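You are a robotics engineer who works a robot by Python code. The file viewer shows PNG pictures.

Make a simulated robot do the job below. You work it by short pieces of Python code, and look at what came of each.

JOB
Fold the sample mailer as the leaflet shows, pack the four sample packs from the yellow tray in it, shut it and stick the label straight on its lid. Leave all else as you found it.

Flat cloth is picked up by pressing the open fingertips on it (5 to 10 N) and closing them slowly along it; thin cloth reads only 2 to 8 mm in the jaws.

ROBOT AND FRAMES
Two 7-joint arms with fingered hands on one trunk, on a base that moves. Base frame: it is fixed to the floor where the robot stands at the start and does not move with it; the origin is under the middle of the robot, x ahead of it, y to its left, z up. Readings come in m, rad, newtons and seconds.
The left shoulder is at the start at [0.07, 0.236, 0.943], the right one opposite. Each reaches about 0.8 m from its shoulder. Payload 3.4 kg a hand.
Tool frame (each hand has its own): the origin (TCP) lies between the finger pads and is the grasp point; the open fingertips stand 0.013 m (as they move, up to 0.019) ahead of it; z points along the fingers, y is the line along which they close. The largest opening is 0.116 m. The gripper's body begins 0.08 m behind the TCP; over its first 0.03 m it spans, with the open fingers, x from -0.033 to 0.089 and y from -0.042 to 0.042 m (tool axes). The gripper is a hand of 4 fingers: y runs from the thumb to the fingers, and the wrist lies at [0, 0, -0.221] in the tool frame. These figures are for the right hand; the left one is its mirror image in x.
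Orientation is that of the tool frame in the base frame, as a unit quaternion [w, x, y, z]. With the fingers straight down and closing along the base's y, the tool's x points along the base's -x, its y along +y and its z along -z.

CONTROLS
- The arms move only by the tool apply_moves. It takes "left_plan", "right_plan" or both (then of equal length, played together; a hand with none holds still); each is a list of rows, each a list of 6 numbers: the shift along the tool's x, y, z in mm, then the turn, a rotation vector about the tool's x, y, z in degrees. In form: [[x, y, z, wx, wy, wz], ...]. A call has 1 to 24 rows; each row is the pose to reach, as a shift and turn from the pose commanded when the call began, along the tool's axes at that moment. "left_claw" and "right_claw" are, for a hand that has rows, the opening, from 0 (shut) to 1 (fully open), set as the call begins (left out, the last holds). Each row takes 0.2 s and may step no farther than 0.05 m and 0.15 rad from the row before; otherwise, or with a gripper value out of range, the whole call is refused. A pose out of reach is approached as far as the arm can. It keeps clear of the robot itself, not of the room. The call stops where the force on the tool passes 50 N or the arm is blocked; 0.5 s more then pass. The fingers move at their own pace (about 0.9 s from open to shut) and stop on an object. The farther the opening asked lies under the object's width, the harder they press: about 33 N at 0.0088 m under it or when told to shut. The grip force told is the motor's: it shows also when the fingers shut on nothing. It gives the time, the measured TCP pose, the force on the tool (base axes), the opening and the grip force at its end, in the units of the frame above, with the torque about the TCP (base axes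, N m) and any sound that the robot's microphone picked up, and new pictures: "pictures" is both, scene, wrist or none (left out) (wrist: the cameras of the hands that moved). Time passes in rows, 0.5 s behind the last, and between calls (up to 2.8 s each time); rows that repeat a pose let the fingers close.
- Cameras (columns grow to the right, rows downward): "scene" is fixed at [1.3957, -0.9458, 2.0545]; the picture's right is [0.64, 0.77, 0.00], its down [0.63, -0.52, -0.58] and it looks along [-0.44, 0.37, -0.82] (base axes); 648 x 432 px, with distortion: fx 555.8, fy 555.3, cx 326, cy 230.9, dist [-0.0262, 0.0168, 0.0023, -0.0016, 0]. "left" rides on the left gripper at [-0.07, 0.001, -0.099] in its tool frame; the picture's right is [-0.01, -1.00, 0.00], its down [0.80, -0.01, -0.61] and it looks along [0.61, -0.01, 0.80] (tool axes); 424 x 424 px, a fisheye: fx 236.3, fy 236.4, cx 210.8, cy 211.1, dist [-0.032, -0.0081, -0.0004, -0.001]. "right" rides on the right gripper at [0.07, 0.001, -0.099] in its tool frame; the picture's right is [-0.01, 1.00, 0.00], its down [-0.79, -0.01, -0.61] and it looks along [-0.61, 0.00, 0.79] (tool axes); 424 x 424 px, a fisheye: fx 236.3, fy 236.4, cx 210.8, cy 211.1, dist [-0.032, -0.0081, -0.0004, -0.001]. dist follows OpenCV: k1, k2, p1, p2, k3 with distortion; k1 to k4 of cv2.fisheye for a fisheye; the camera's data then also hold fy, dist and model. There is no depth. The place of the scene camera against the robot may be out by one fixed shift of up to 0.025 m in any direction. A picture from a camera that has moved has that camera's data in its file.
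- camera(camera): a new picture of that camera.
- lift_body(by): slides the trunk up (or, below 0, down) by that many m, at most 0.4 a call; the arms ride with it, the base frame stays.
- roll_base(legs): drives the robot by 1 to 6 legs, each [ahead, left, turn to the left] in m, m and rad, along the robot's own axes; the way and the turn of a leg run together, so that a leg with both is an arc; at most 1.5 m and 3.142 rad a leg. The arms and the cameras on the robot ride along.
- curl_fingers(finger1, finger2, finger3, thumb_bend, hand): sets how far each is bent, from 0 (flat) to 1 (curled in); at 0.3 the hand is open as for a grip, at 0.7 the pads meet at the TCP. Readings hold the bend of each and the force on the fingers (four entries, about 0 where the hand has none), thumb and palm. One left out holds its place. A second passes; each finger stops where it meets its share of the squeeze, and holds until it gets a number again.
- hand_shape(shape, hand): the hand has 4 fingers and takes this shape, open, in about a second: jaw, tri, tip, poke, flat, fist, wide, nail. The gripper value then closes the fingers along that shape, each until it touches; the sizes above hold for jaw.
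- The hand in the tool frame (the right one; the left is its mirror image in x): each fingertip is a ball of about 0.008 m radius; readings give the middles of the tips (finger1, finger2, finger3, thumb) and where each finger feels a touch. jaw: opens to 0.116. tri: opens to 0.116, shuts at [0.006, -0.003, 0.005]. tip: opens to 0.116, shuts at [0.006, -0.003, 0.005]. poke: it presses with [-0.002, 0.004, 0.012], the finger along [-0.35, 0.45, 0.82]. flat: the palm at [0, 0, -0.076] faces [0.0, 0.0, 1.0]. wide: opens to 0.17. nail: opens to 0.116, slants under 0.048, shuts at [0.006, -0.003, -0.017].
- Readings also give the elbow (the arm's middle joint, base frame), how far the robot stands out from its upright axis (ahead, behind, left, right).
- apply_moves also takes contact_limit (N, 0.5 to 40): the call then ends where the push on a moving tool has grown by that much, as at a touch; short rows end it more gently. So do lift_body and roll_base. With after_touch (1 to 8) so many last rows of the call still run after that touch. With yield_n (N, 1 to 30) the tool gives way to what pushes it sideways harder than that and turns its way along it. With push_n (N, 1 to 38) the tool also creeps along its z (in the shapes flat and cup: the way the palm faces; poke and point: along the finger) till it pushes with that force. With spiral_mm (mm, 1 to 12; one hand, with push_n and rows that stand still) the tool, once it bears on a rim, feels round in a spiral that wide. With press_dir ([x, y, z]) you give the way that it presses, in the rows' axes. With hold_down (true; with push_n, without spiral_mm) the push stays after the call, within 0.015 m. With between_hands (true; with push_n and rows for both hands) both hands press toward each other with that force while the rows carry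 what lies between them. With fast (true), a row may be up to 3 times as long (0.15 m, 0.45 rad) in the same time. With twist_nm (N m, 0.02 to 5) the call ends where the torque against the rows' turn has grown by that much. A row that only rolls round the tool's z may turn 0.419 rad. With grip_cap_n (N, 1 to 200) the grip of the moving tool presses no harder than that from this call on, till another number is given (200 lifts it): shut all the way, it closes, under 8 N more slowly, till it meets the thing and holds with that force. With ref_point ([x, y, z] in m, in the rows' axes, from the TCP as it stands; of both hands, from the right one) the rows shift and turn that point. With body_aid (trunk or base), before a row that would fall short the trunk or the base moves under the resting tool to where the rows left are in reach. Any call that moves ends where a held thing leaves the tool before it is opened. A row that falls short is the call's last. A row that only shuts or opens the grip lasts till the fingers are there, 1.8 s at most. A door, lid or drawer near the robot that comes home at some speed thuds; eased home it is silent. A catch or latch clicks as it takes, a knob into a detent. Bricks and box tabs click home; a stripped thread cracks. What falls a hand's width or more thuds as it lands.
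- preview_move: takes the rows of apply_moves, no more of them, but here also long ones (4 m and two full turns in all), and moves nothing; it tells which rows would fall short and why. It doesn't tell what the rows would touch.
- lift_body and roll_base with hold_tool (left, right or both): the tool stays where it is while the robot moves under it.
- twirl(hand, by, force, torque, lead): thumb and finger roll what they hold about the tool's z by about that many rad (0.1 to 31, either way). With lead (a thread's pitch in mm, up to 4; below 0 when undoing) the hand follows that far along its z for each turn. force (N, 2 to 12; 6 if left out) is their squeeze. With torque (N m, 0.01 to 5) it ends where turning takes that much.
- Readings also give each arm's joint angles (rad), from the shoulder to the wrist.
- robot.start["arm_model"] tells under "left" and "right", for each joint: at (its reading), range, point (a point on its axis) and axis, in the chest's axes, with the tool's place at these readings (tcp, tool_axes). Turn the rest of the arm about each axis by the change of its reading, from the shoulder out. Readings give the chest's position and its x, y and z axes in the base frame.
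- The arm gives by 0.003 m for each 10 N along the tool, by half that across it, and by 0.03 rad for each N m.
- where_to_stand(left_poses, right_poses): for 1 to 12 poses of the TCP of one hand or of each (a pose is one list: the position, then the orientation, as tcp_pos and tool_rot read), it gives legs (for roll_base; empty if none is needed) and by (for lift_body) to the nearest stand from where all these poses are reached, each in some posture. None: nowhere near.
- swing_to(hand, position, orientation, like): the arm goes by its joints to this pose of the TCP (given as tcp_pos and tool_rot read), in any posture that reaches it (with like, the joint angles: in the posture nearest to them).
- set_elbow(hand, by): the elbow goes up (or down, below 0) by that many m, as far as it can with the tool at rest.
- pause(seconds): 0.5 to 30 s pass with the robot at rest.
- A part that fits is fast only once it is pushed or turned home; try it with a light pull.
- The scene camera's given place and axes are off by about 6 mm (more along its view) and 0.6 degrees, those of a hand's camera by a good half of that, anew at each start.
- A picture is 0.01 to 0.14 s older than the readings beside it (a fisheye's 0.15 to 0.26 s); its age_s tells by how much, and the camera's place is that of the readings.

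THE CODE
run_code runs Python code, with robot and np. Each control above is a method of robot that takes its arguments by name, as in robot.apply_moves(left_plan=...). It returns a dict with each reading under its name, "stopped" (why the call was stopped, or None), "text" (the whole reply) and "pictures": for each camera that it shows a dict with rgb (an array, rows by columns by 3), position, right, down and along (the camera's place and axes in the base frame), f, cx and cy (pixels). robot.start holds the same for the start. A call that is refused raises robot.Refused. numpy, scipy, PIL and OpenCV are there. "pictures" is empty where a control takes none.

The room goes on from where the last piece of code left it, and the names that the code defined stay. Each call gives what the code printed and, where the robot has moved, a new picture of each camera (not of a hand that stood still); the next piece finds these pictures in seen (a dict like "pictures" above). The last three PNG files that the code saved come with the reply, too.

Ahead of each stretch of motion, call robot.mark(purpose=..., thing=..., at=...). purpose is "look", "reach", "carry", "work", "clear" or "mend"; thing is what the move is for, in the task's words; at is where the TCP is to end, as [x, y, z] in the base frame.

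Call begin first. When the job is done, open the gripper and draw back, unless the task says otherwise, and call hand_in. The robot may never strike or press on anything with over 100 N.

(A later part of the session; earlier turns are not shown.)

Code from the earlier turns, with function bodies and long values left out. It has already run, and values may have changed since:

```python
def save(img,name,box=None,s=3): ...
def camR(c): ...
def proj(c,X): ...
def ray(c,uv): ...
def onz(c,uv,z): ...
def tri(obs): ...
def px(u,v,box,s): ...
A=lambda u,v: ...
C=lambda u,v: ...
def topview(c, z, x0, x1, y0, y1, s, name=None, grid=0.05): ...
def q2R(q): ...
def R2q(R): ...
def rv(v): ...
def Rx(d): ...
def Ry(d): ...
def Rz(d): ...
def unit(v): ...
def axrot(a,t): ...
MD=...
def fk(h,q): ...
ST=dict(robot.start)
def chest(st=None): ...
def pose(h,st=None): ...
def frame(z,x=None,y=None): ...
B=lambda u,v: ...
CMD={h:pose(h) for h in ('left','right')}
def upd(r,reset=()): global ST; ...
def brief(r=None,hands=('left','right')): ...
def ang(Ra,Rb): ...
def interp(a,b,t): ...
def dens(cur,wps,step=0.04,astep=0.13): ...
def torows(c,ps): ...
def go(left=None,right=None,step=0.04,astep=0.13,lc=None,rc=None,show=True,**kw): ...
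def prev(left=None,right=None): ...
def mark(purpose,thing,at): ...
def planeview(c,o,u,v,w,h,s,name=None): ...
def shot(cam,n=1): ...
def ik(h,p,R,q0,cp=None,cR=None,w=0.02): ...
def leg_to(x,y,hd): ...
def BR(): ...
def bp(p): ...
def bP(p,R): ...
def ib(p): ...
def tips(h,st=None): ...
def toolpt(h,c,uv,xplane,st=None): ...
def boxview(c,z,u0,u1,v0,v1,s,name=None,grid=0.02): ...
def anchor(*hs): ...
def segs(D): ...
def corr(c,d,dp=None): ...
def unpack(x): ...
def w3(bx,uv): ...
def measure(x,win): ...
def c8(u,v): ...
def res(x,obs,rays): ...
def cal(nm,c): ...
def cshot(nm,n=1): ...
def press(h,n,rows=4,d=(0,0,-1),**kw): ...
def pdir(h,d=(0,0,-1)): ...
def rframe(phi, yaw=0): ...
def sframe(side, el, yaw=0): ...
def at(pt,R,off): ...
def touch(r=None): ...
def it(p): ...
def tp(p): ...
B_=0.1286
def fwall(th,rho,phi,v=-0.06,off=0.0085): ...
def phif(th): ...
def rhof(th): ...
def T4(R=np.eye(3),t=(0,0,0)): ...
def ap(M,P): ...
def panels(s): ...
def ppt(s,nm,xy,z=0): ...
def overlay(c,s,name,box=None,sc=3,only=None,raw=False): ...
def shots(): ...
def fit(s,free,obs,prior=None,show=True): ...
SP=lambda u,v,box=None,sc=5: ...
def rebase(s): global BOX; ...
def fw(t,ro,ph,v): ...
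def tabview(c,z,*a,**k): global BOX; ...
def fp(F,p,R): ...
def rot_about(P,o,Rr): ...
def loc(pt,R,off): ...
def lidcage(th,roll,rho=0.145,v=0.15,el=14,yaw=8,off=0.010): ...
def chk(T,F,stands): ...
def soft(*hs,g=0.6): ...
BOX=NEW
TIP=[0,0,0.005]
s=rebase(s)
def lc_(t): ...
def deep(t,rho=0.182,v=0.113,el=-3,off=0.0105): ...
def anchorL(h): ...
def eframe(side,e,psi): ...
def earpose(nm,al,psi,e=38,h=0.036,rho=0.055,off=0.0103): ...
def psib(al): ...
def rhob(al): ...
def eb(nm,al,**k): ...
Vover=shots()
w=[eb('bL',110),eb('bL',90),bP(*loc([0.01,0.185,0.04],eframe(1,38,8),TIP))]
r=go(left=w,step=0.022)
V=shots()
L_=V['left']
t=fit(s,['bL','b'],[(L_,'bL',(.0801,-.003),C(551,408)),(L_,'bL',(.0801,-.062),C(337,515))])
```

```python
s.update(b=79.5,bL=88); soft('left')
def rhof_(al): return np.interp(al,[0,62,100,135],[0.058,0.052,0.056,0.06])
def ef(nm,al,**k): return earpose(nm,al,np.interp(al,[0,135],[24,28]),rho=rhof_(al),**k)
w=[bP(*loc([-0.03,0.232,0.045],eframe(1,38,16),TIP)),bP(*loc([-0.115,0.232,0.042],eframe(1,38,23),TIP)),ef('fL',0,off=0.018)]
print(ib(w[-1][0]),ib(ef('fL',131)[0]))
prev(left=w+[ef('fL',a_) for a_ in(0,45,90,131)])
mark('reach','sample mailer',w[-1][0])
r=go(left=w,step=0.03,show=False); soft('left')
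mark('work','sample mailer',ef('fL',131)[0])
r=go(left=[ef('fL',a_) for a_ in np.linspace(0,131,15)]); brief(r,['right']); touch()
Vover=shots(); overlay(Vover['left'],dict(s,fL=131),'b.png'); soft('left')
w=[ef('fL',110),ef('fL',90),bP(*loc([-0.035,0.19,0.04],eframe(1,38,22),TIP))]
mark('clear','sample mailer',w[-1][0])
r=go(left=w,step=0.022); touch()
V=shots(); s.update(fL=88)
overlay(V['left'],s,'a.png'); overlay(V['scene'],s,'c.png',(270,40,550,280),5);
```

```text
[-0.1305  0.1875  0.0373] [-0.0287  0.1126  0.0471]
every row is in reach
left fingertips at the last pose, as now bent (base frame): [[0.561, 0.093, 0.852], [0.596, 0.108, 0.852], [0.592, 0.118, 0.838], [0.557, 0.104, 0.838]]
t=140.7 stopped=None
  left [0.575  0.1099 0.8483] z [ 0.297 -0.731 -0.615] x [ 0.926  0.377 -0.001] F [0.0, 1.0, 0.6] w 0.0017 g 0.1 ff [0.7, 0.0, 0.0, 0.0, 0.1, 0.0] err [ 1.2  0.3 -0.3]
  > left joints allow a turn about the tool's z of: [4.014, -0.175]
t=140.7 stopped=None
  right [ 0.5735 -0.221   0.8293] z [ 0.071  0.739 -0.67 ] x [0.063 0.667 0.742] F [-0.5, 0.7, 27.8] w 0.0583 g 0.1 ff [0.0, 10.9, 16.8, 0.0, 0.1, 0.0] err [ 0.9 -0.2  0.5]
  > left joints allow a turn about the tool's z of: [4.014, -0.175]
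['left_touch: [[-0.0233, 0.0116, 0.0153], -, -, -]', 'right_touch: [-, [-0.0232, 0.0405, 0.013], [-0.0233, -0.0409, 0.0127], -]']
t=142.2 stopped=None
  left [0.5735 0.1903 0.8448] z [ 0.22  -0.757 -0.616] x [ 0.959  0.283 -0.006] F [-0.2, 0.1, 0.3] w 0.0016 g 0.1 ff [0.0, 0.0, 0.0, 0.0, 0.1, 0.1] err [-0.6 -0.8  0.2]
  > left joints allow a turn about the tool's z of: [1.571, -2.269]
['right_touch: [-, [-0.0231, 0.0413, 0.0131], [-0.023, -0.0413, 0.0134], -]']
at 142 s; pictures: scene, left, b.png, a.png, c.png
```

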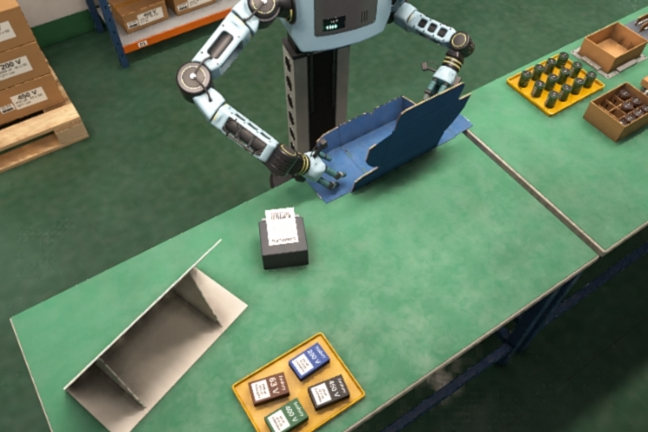

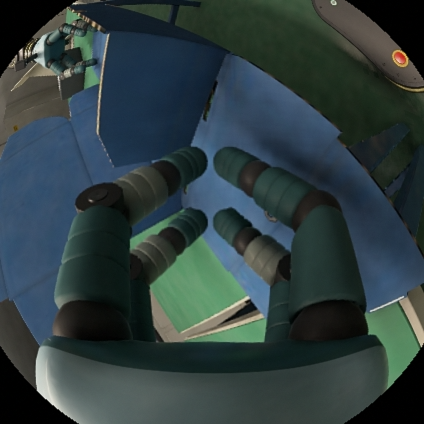

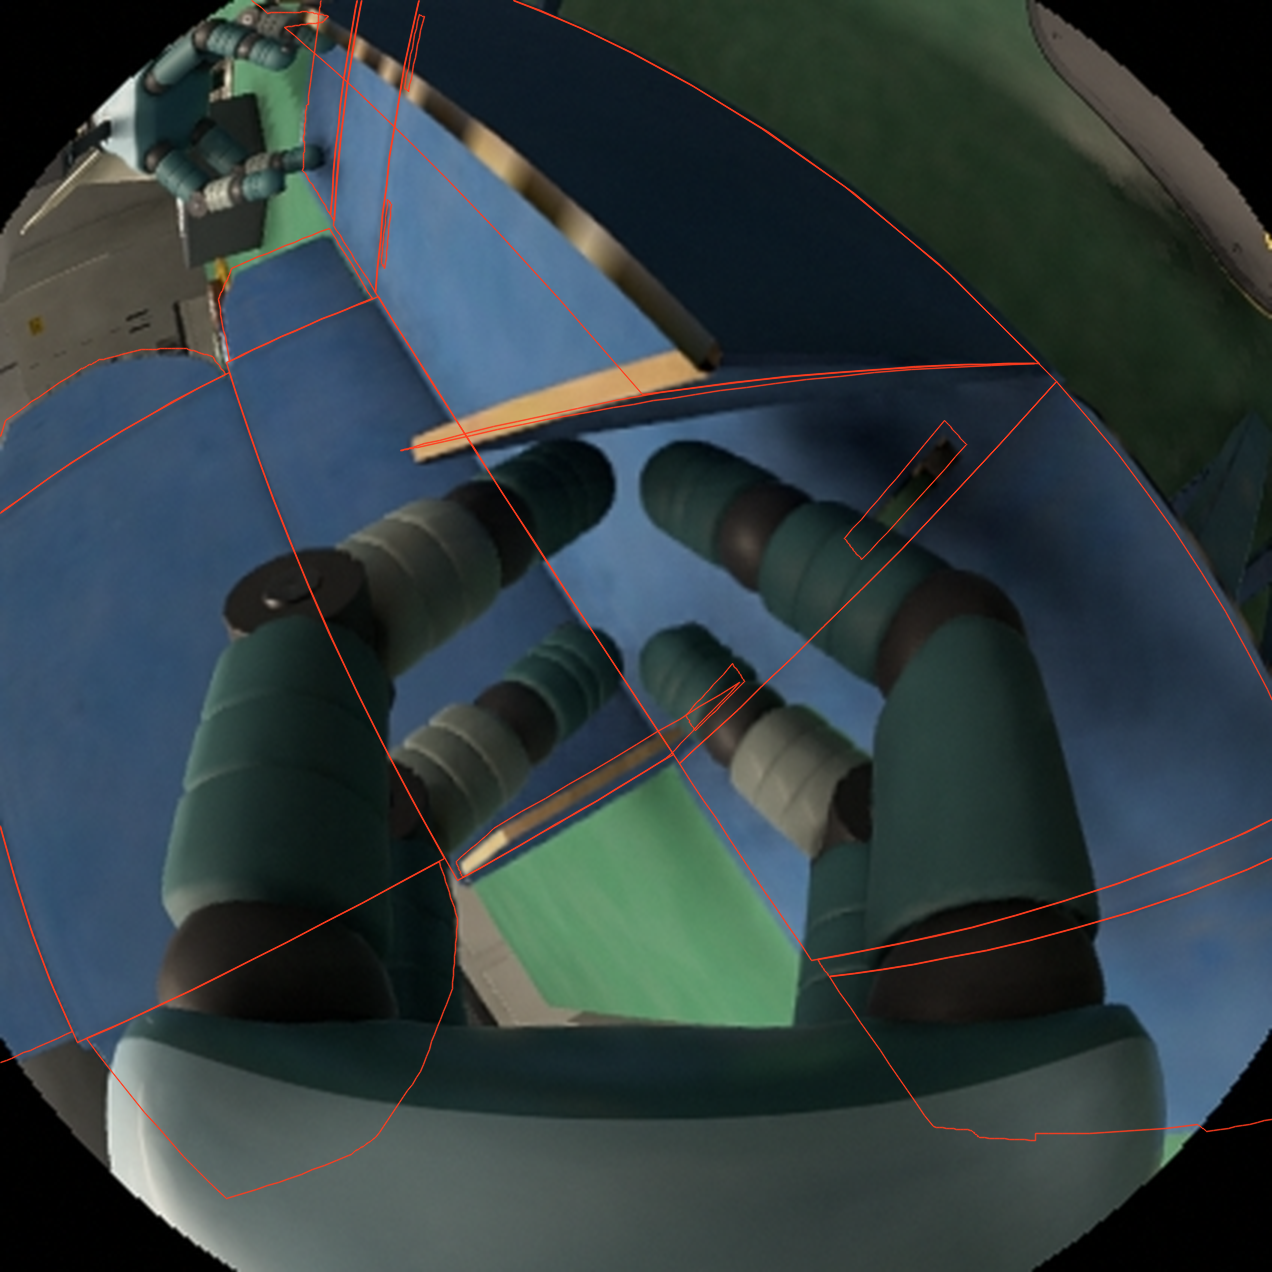

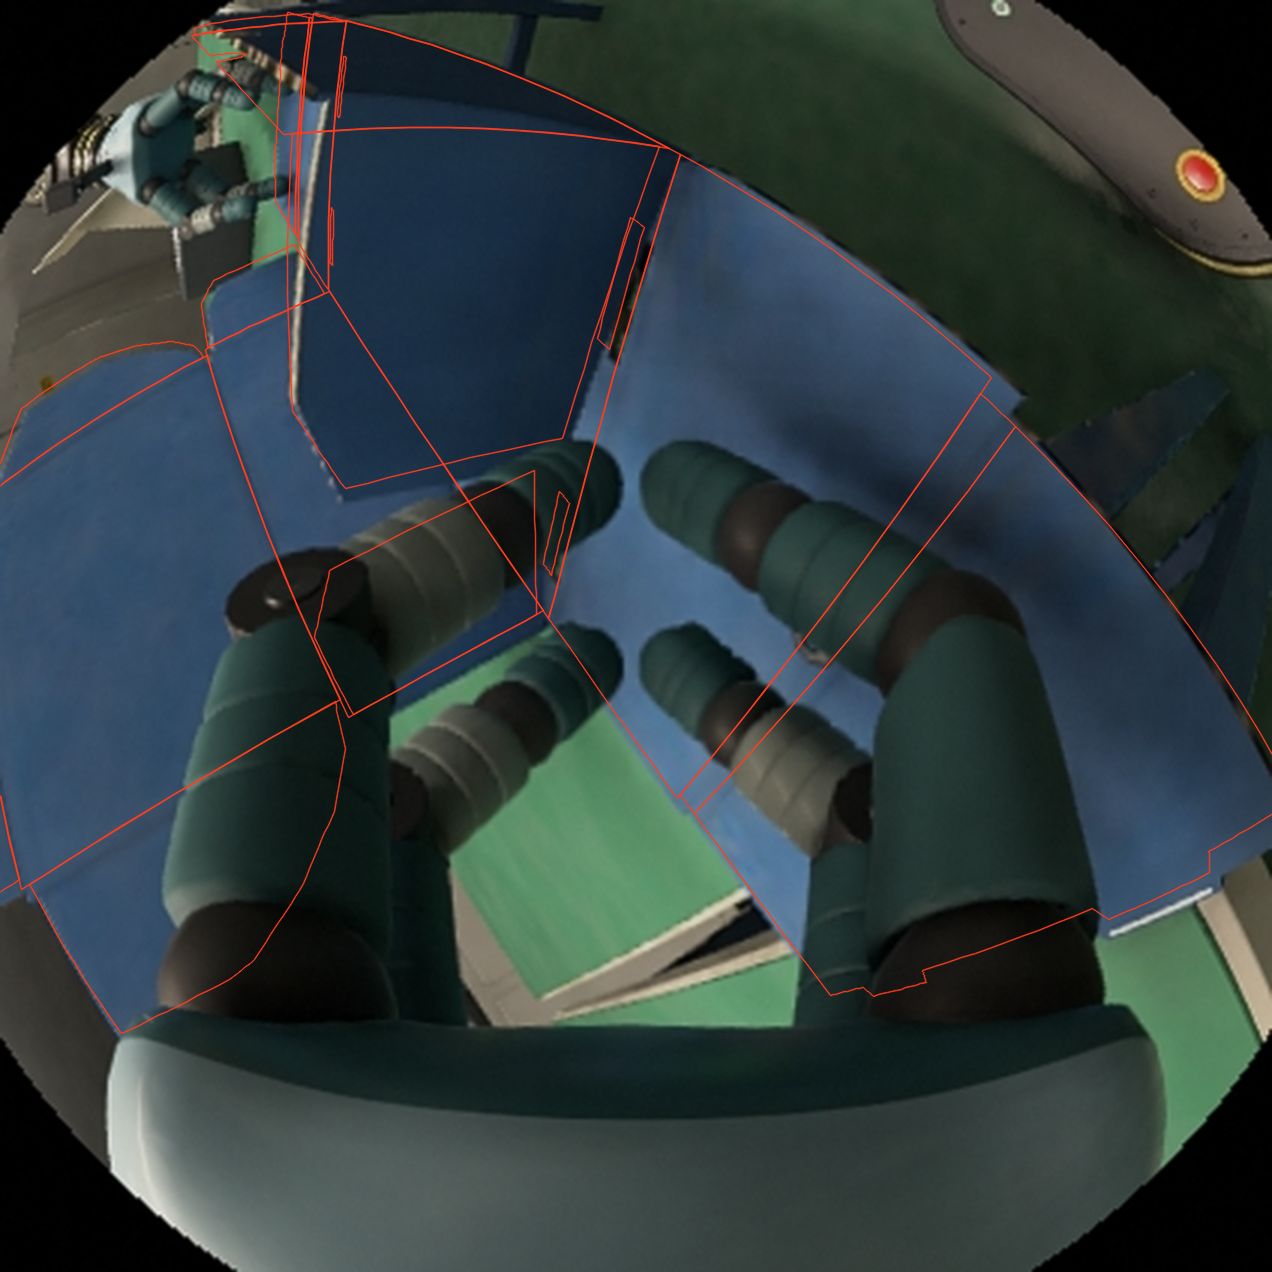

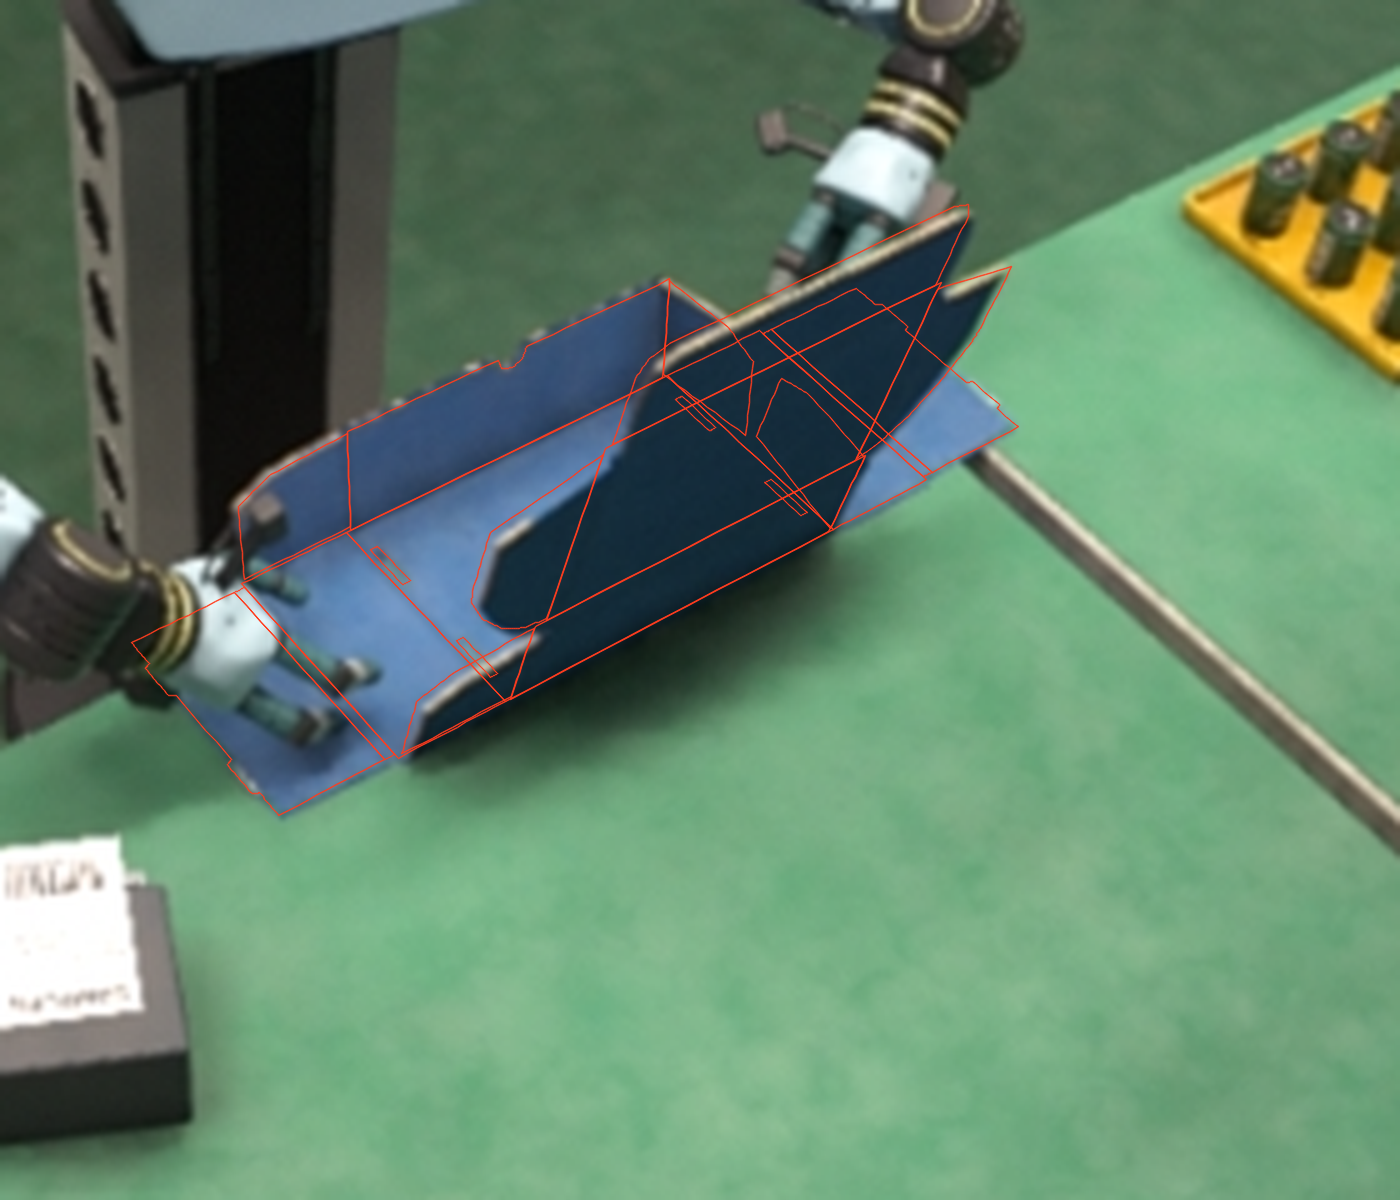

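```python
s.update(f=81.5,fL=88,u=-0.002,v=0.0005); s=rebase(s)
def upper(side,R,half):   # tool offset of the upper pair's middle, and of its rear tip
    sy=1 if R[2,1]>0 else -1
    sx=1 if R[0,0]>0 else -1
    return np.array([0,sy*half,0.005]),np.array([sx*0.019,sy*half,0.005])
def wz(side,u,w,z): return np.array([u,side*(B_+w),z])
def raisepose(side,th,psi,e,u,half=0.046,rho=0.142,off=0.0105):
    R=eframe(side,e,psi); t=np.radians(th)
    return loc(wz(side,u,rho*np.cos(t)+off*np.sin(t),0.002+rho*np.sin(t)-off*np.cos(t)),R,upper(side,R,half)[1])
def flapP(g,rho,g1=None,off=0.0102):
    g1=np.radians(min(g,90) if g1 is None else g1); g=np.radians(g)
    return np.array([-0.0075*np.sin(g1)-rho*np.sin(g)+off*np.cos(g),0.081+0.0075*np.cos(g1)+rho*np.cos(g)+off*np.sin(g)])
def rollpose(side,P,e,half,u=-0.005,psi=0):
    R=eframe(side,min(e,89.9),psi) if e<=89.9 else Rx(side*(e-89.9))@eframe(side,89.9,psi)
    sy=1 if eframe(side,45,0)[2,1]>0 else -1
    return loc(wz(side,u,P[0],P[1]),R,[0,sy*half,0.005])
T=[]
for h,side in(('right',-1),('left',1)):
    T+=[(h,'scoop',raisepose(side,-3,28,0,-0.068)),(h,'r45',raisepose(side,45,28,0,-0.068)),(h,'r90',raisepose(side,90,20,5,-0.06)),(h,'g0',rollpose(side,flapP(0,.056),8,.046)),(h,'g90',rollpose(side,flapP(90,.056),58,.046)),(h,'g180',rollpose(side,flapP(180,.05),89,.014)),(h,'hold',loc([0.012,side*0.04,0.01],eframe(side,70,0),TIP))]
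def unb(P_): return (ib(P_[0]),BR().T@P_[1])
T+=[('right','eb0',unb(eb('bR',0))),('right','ef0',unb(ef('fR',0))),('right','ef131',unb(ef('fR',131)))]
def chk2(T,stands):
    cp,cR=chest()
    for d,l,tn,dz in stands:
        c=bp([-d,l,0]); c[2]=cp[2]+dz; out=[]
        for h,k,P_ in T:
            p,R=bP(*P_); q,e,a,m,pts=ik(h,p,R,ST[h+'_joint angles'],c,Rz(BOX['yaw']+tn)); out.append('%s%s:%s'%(h[0],k,'%.2f(j%d)'%(m,1+np.argmin(np.minimum(q-MD[h]['rng'][:,0],MD[h]['rng'][:,1]-q))) if e<0.003 and a<0.02 else 'X%.0f'%(e*1000)))
        print((d,l,tn,dz),' '.join(out))
chk2(T,[(0.38,0,0,0),(0.42,0,0,0),(0.45,0,0,0),(0.44,0,0,-0.06)])
print(ib(ST['chest position']),it(BOX['c']))
```

```text
(0.38, 0, 0, 0) rscoop:0.39(j6) rr45:0.50(j6) rr90:0.40(j4) rg0:0.56(j6) rg90:0.40(j4) rg180:0.48(j4) rhold:0.62(j4) lscoop:0.39(j6) lr45:0.50(j6) lr90:0.40(j4) lg0:0.55(j6) lg90:0.40(j4) lg180:0.48(j4) lhold:0.62(j4) reb0:0.63(j6) ref0:0.15(j4) ref131:0.22(j4)
(0.42, 0, 0, 0) rscoop:0.40(j6) rr45:0.55(j6) rr90:0.49(j4) rg0:0.54(j6) rg90:0.57(j4) rg180:0.62(j6) rhold:0.79(j4) lscoop:0.40(j6) lr45:0.54(j6) lr90:0.49(j4) lg0:0.53(j6) lg90:0.57(j4) lg180:0.58(j6) lhold:0.66(j6) reb0:0.56(j6) ref0:0.23(j4) ref131:0.34(j4)
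(0.45, 0, 0, 0) rscoop:0.41(j6) rr45:0.57(j6) rr90:0.57(j4) rg0:0.52(j6) rg90:0.70(j4) rg180:0.62(j6) rhold:0.84(j6) lscoop:0.41(j6) lr45:0.56(j6) lr90:0.57(j4) lg0:0.51(j6) lg90:0.70(j4) lg180:0.58(j6) lhold:0.66(j6) reb0:0.38(j4) ref0:0.30(j4) ref131:0.44(j4)
(0.44, 0, 0, -0.06) rscoop:0.47(j6) rr45:0.61(j6) rr90:0.36(j4) rg0:0.54(j6) rg90:0.58(j4) rg180:0.58(j6) rhold:0.77(j6) lscoop:0.47(j6) lr45:0.58(j6) lr90:0.36(j4) lg0:0.53(j6) lg90:0.58(j4) lg180:0.56(j6) lhold:0.66(j6) reb0:0.51(j6) ref0:0.12(j4) ref131:0.27(j4)
[-0.3498  0.0125  0.3925] [-0.1405  0.058   0.    ]
at 142 s; pictures: none, as the robot has not moved
```

```python
soft('left'); anchorL('right'); p,R=CMD['right']
Lh=eframe(1,70,0)
mark('clear','sample mailer',bp([0.03,-0.27,0.13]))
r=go(left=[bP(*loc([-0.03,0.195,0.075],eframe(1,42,18),TIP)),bP(*loc([0.0,0.15,0.14],eframe(1,55,5),TIP))],right=[(p+[0,0,0.035],R),bP(*loc([0.01,-0.28,0.13],Rz(0)@interp((p,sframe(-1,42)),(p,eframe(-1,38,0)),0.6)[1],TIP))],rc=0.02,step=0.035,astep=0.13,show=False)
c=bp([-0.432,0,0])
mark('reach','sample mailer',bp([0.012,0.04,0.01]))
r=upd(robot.roll_base(legs=[leg_to(c[0],c[1],np.radians(BOX['yaw']))]),('left','right')); print(r['stopped'],r['robot x, y, heading'],ib(r['chest position']),ib(pose('left')[0]),ib(pose('right')[0]))
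V=shots(); overlay(V['left'],s,'a.png'); overlay(V['right'],s,'b.png'); overlay(V['scene'],s,'c.png',(270,40,550,280),5);
```

```text
None [0.1587, 0.0386, -0.104] [-0.4286 -0.0011  0.3911] [-0.114   0.2025  0.1426] [-0.025  -0.2229  0.1305]
at 147 s; pictures: scene, right, left, a.png, b.png, c.png
```

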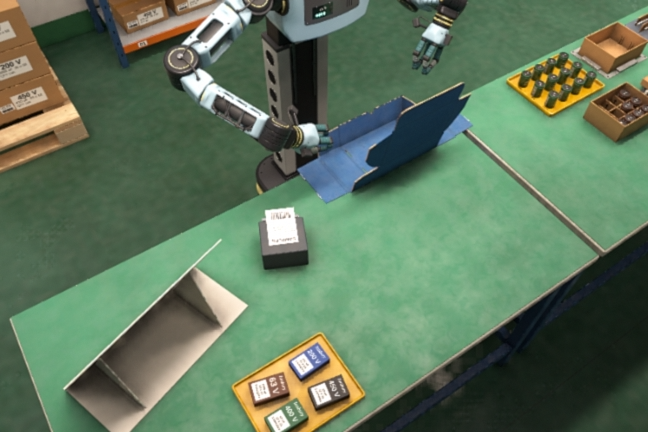

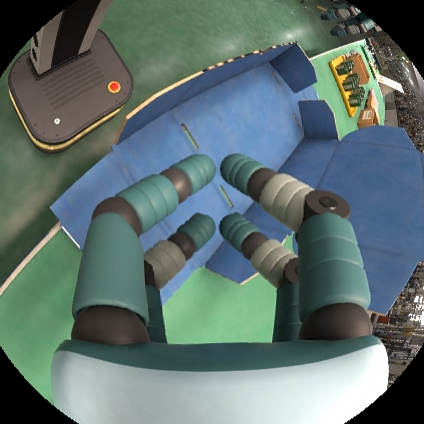

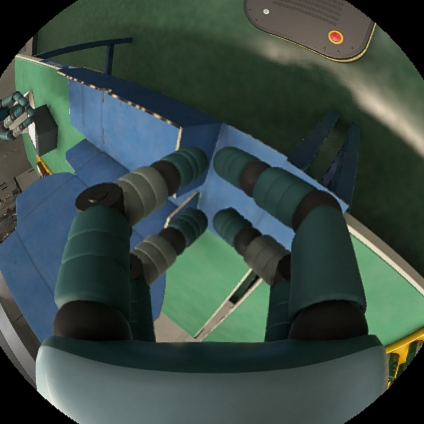

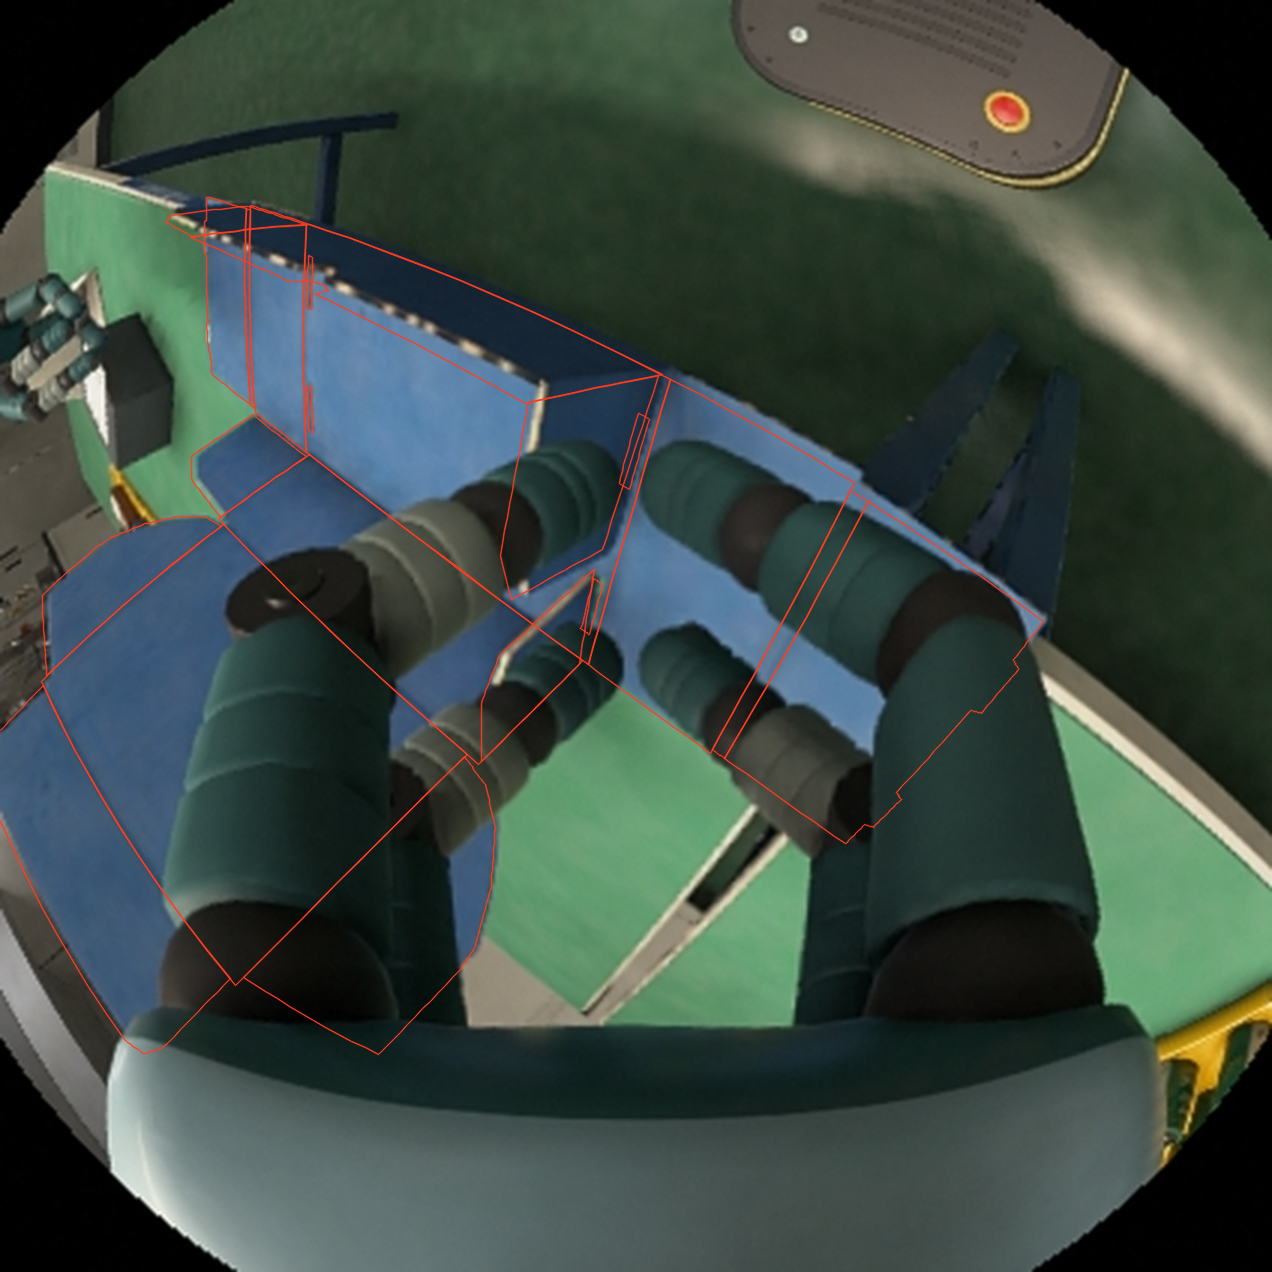

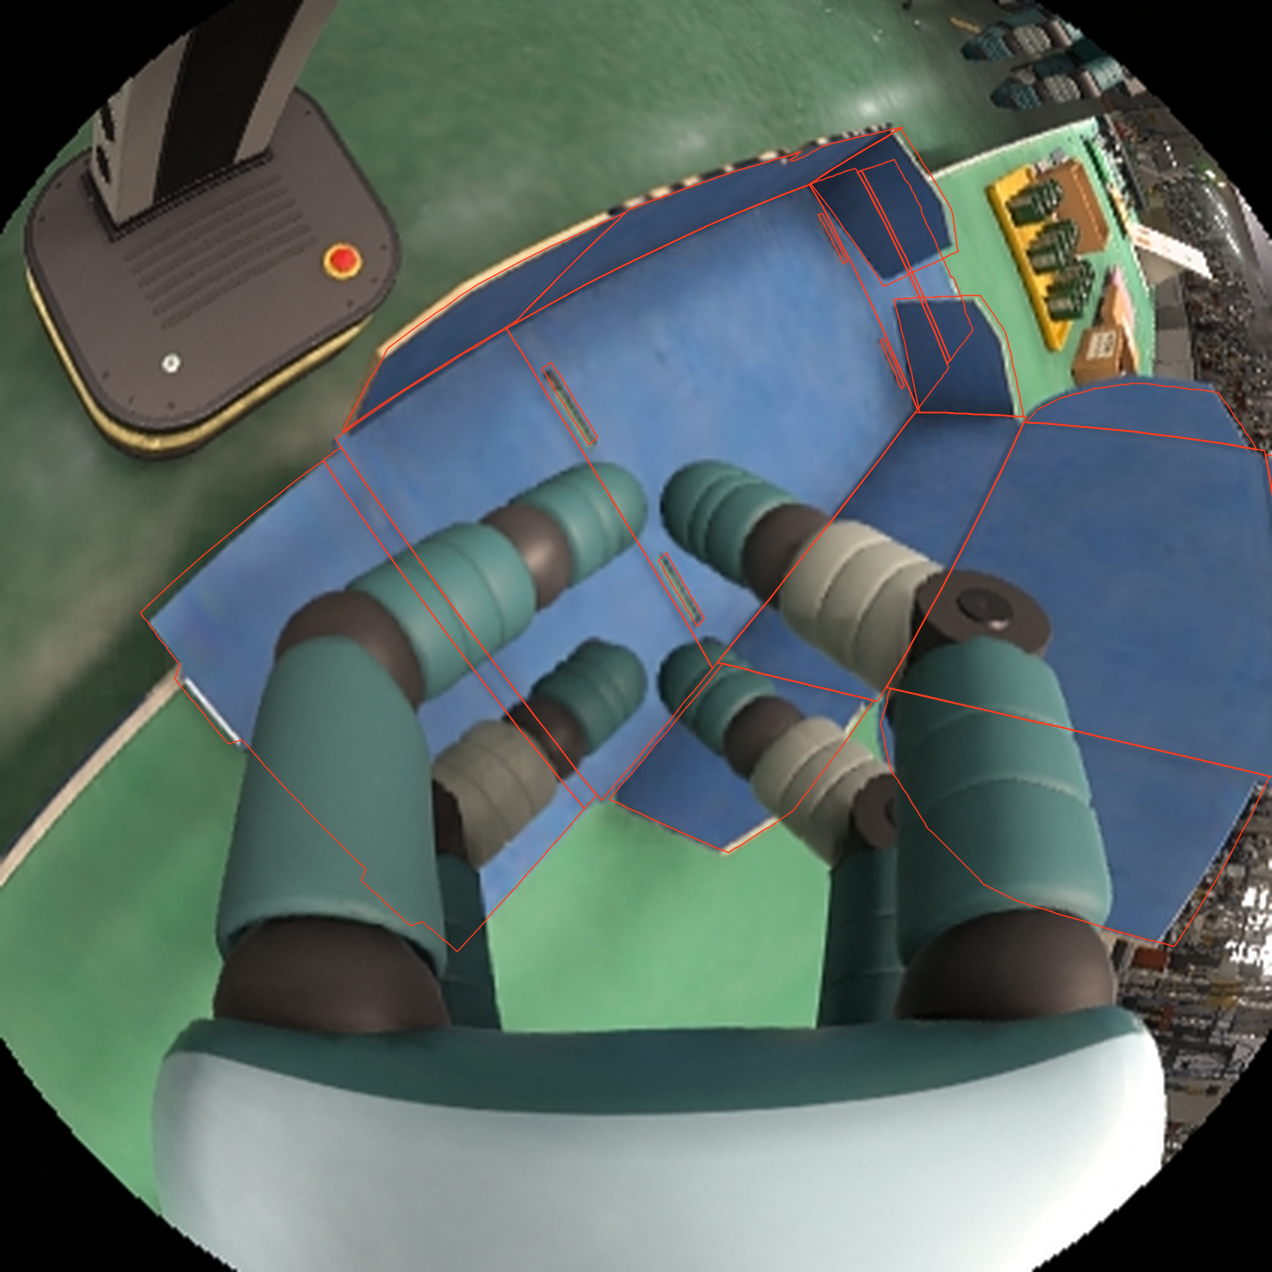

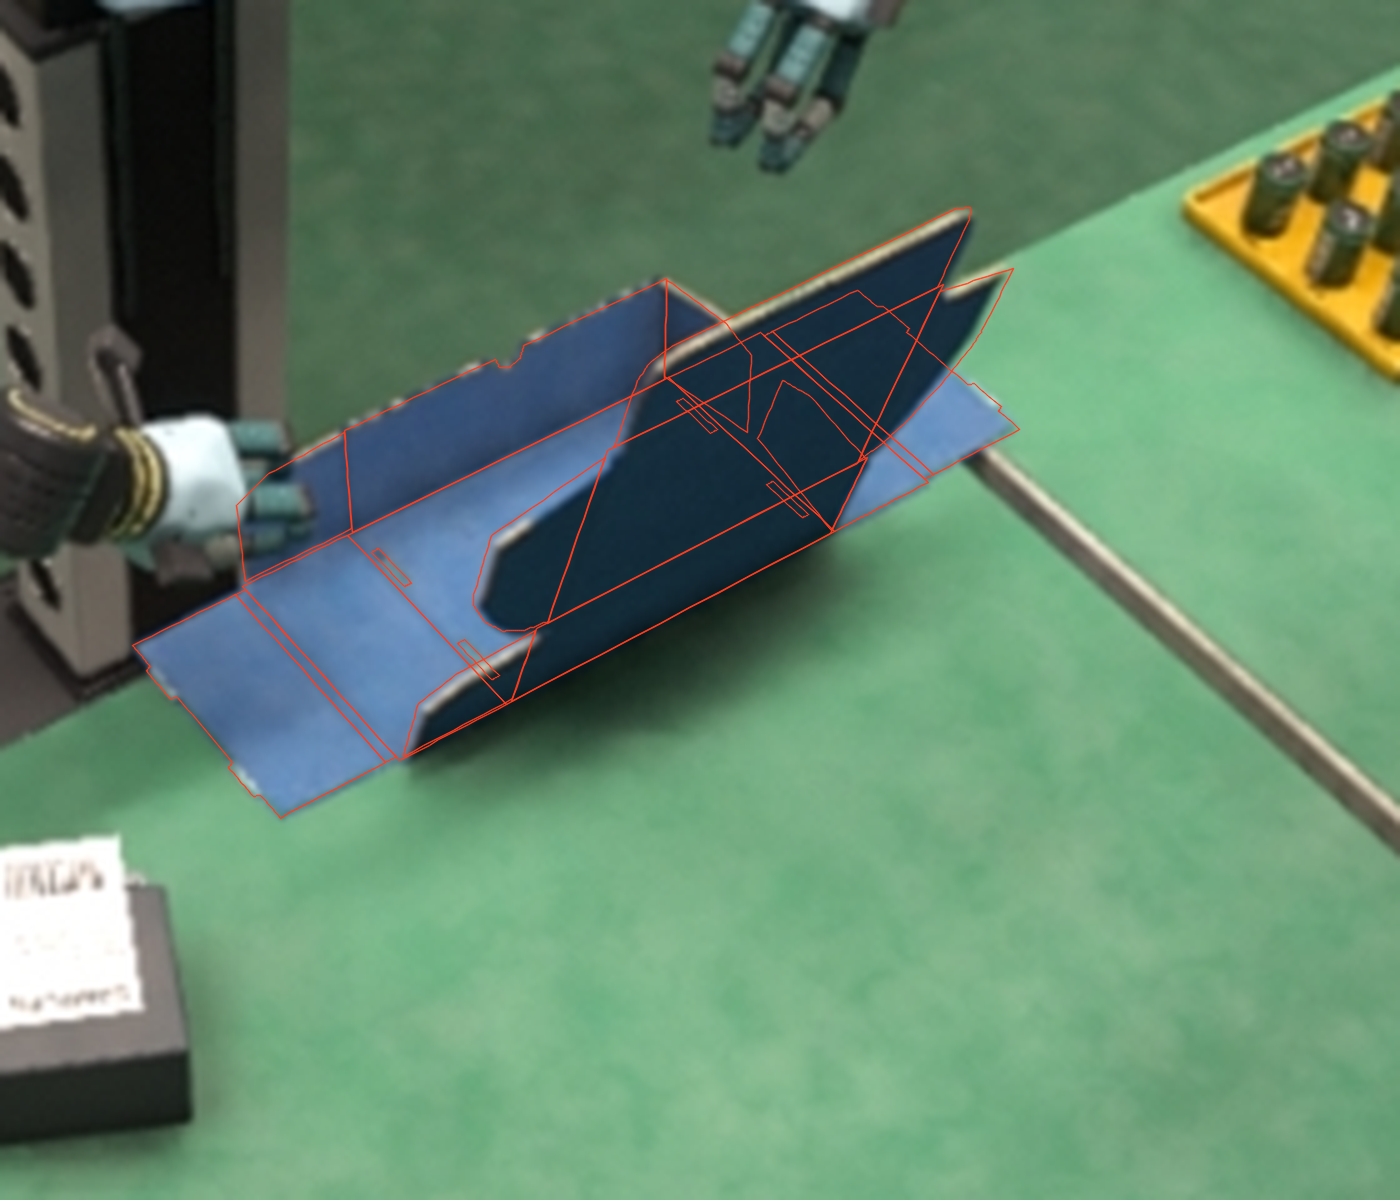

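```python
import inspect
cs=shots()
overlay(cs['scene'],s,'a.png',(270,40,550,280),5)
overlay(cs['left'],s,'b.png',None,2)
overlay(cs['right'],s,'c.png',None,2)
```

```text
at 147 s; pictures: a.png, b.png, c.png
```

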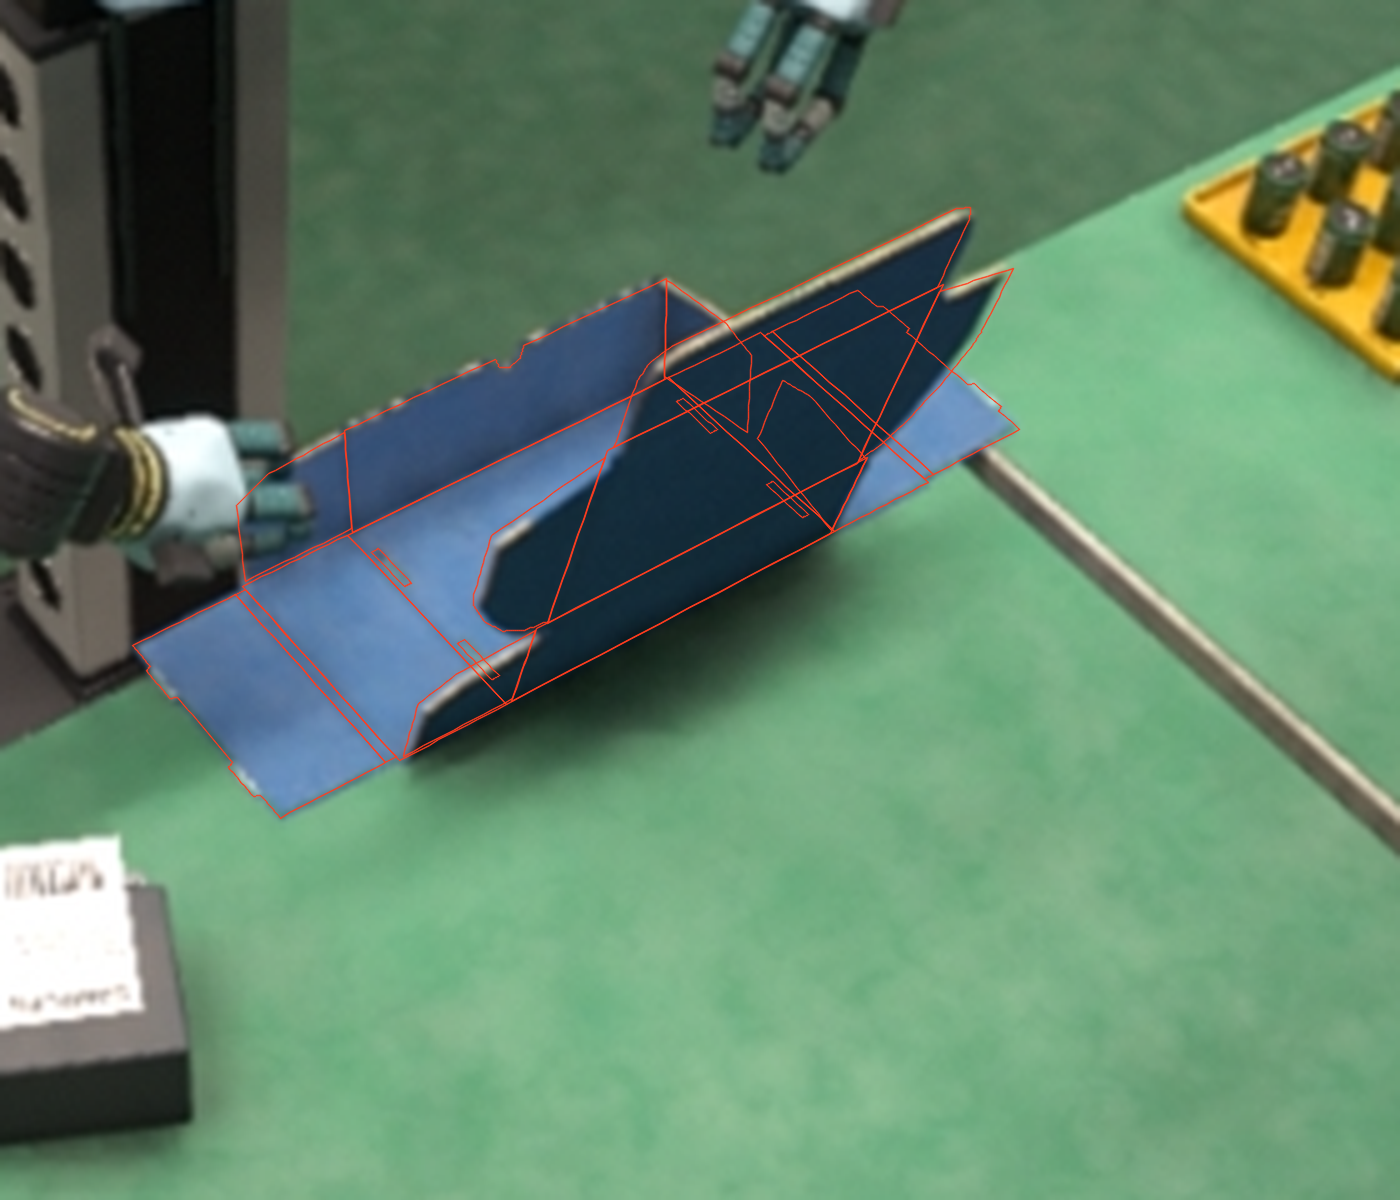

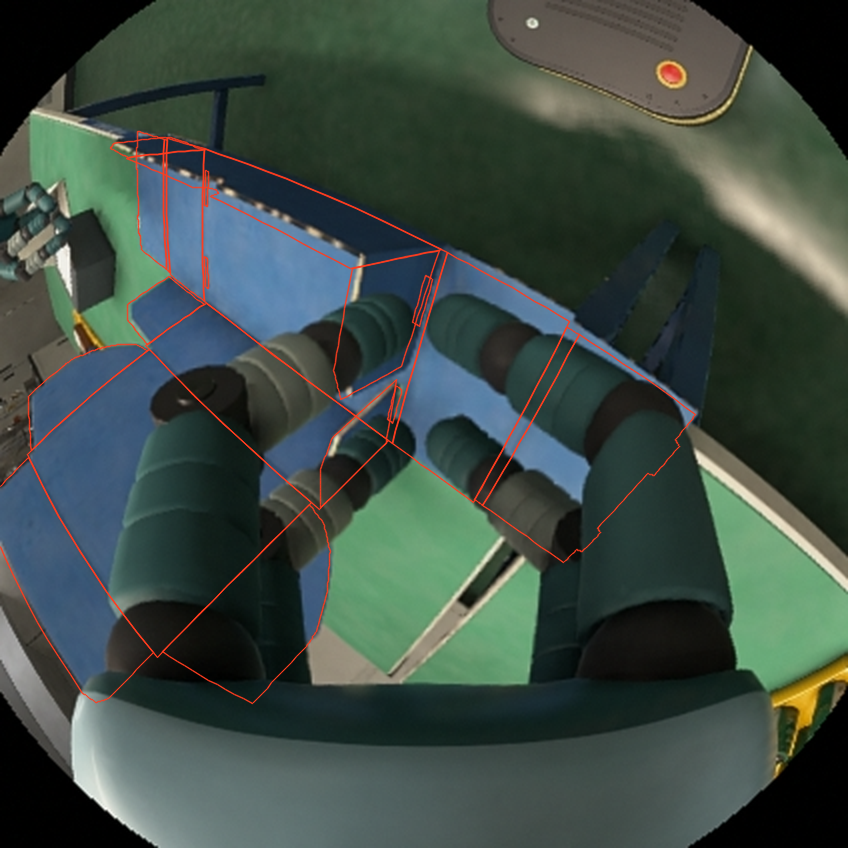

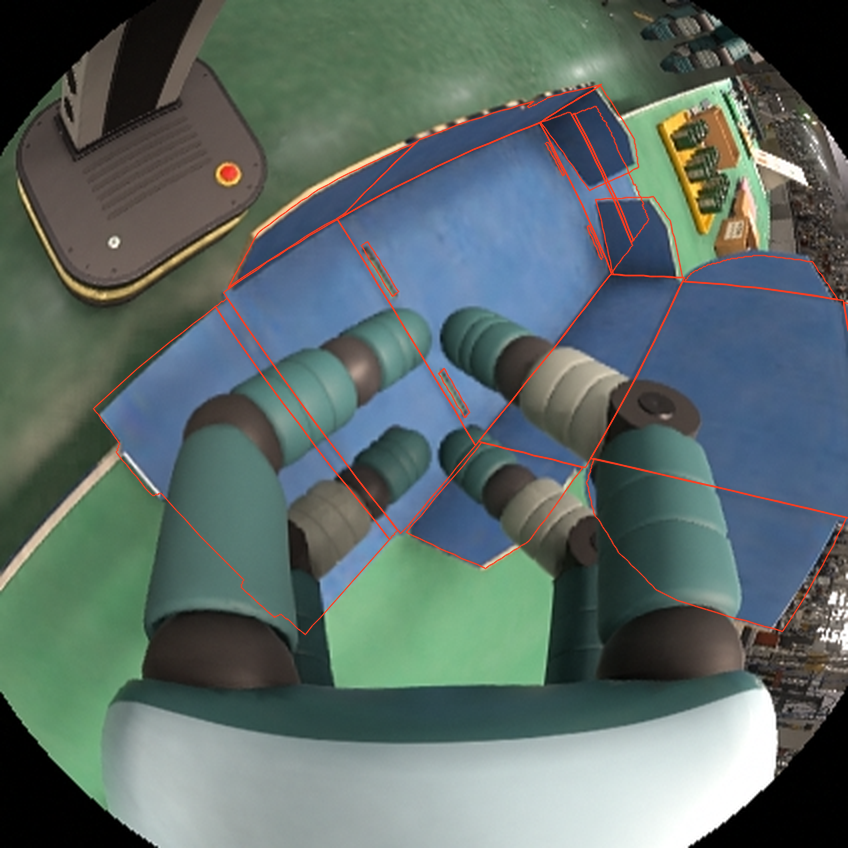

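```python
Lh=eframe(1,70,0)
def inb(P): return ib(P[0]).round(3)
for a in (0,45,90,131): print(a,inb(eb('bR',a)),inb(ef('fR',a)))
print(inb(eb('bR',0,off=0.018)),inb(CMD['left']),inb(CMD['right']))
P0=eb('bR',0,off=0.018); Rb=BR().T@P0[1]; p0=ib(P0[0])
Lw=[bP(*loc([-0.06,0.13,0.135],eframe(1,62,-3),TIP)),bP(*loc([-0.01,0.07,0.125],eframe(1,68,0),TIP)),bP(*loc([0.008,0.045,0.08],Lh,TIP)),bP(*loc([0.012,0.04,0.04],Lh,TIP)),bP(*loc([0.012,0.04,0.016],Lh,TIP))]
Rw=[bP([0.01,-0.235,0.10],interp((np.zeros(3),BR().T@CMD['right'][1]),(np.zeros(3),Rb),0.5)[1]),bP([0.05,-0.24,0.065],Rb),bP([0.10,-0.24,0.05],Rb),bP([p0[0],-0.225,p0[2]+0.004],Rb),P0]
prev(Lw,Rw)
print(np.degrees(ang(CMD['right'][1],P0[1])))
```

```text
0 [ 0.12  -0.195  0.035] [-0.121 -0.186  0.036]
45 [ 0.069 -0.19   0.044] [-0.069 -0.182  0.044]
90 [ 0.038 -0.146  0.05 ] [-0.036 -0.152  0.049]
131 [ 0.031 -0.109  0.051] [-0.027 -0.111  0.05 ]
[ 0.128 -0.195  0.033] [-0.114  0.202  0.143] [-0.025 -0.223  0.131]
every row is in reach
left fingertips at the last pose, as now bent (base frame): [[0.585, 0.028, 0.821], [0.622, 0.025, 0.821], [0.624, 0.042, 0.815], [0.586, 0.045, 0.815]]
right fingertips at the last pose, as now bent (base frame): [[0.677, -0.202, 0.84], [0.715, -0.203, 0.84], [0.715, -0.214, 0.826], [0.678, -0.213, 0.826]]
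32.167347153849285
at 147 s; pictures: scene
```

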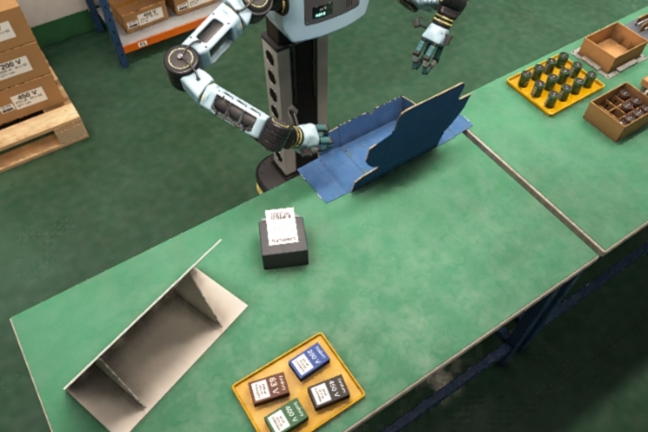

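```python
mark('reach','mailer (hold the base; right rear ear)',P0[0])
r=go(left=Lw,right=Rw,step=[0.04,0.04,0.035,0.03,0.02])
if not r['stopped']:
    mark('work','mailer (hold the base down)',bp([0.012,0.04,0.012]))
    r=go(left=[bP(*loc([0.012,0.04,0.004],Lh,TIP))],step=0.004,contact_limit=15)
    r=press('left',25,hold_down=True)
print(ib(pose('left')[0]))
cs=shots()
overlay(cs['scene'],s,'a.png',(270,40,550,280),4)
overlay(cs['right'],s,'c.png',None,2)
```

```text
t=150.5 stopped=None
  left [0.6057 0.038  0.8224] z [-0.031 -0.336 -0.941] x [ 0.995 -0.103  0.004] F [-0.8, -0.4, 0.2] w 0.0016 g 0.1 ff [0.0, 0.0, 0.0, 0.1, 0.0, 0.0] err [0.4 2.2 0.2]
  right [ 0.6968 -0.2117  0.8361] z [ 0.024  0.784 -0.62 ] x [-1.     0.029 -0.001] F [0.0, 0.3, -0.3] w 0.0018 g 0.0 ff [0.0, 0.0, 0.0, 0.0, 0.0, 0.1] err [-0.4 -0.6  1.1]
  > left joints allow a turn about the tool's z of: [2.443, -3.491]
  > right joints allow a turn about the tool's z of: [4.887, -1.222]
t=152.0 stopped=stopped in row 3 (left hand): the force on the tool changed by as much as was asked; the commanded pose now lies on the row's line, as far along as the tool got
  left [0.605  0.0363 0.8199] z [-0.032 -0.336 -0.941] x [ 0.994 -0.105  0.004] F [-0.2, -0.5, 8.5] w 0.0016 g 0.0 ff [0.0, 0.0, 2.1, 0.1, 5.8, 0.1] err [0. 0. 0.]
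  > left joints allow a turn about the tool's z of: [2.443, -3.491]
  > stopped in row 3 (left hand): the force on the tool changed by as much as was asked; the commanded pose now lies on the row's line, as far along as the tool got
t=153.4 stopped=None
  left [0.6048 0.0376 0.8172] z [-0.03  -0.338 -0.941] x [ 0.995 -0.104  0.006] F [-2.5, 4.1, 24.6] w 0.0022 g 0.0 ff [0.1, 0.1, 9.8, 0.0, 14.3, 0.0] err [0. 0. 0.]
  > left joints allow a turn about the tool's z of: [2.443, -3.491]
[0.0113 0.0435 0.0157]
at 153 s; pictures: scene, right, left, a.png, c.png
```

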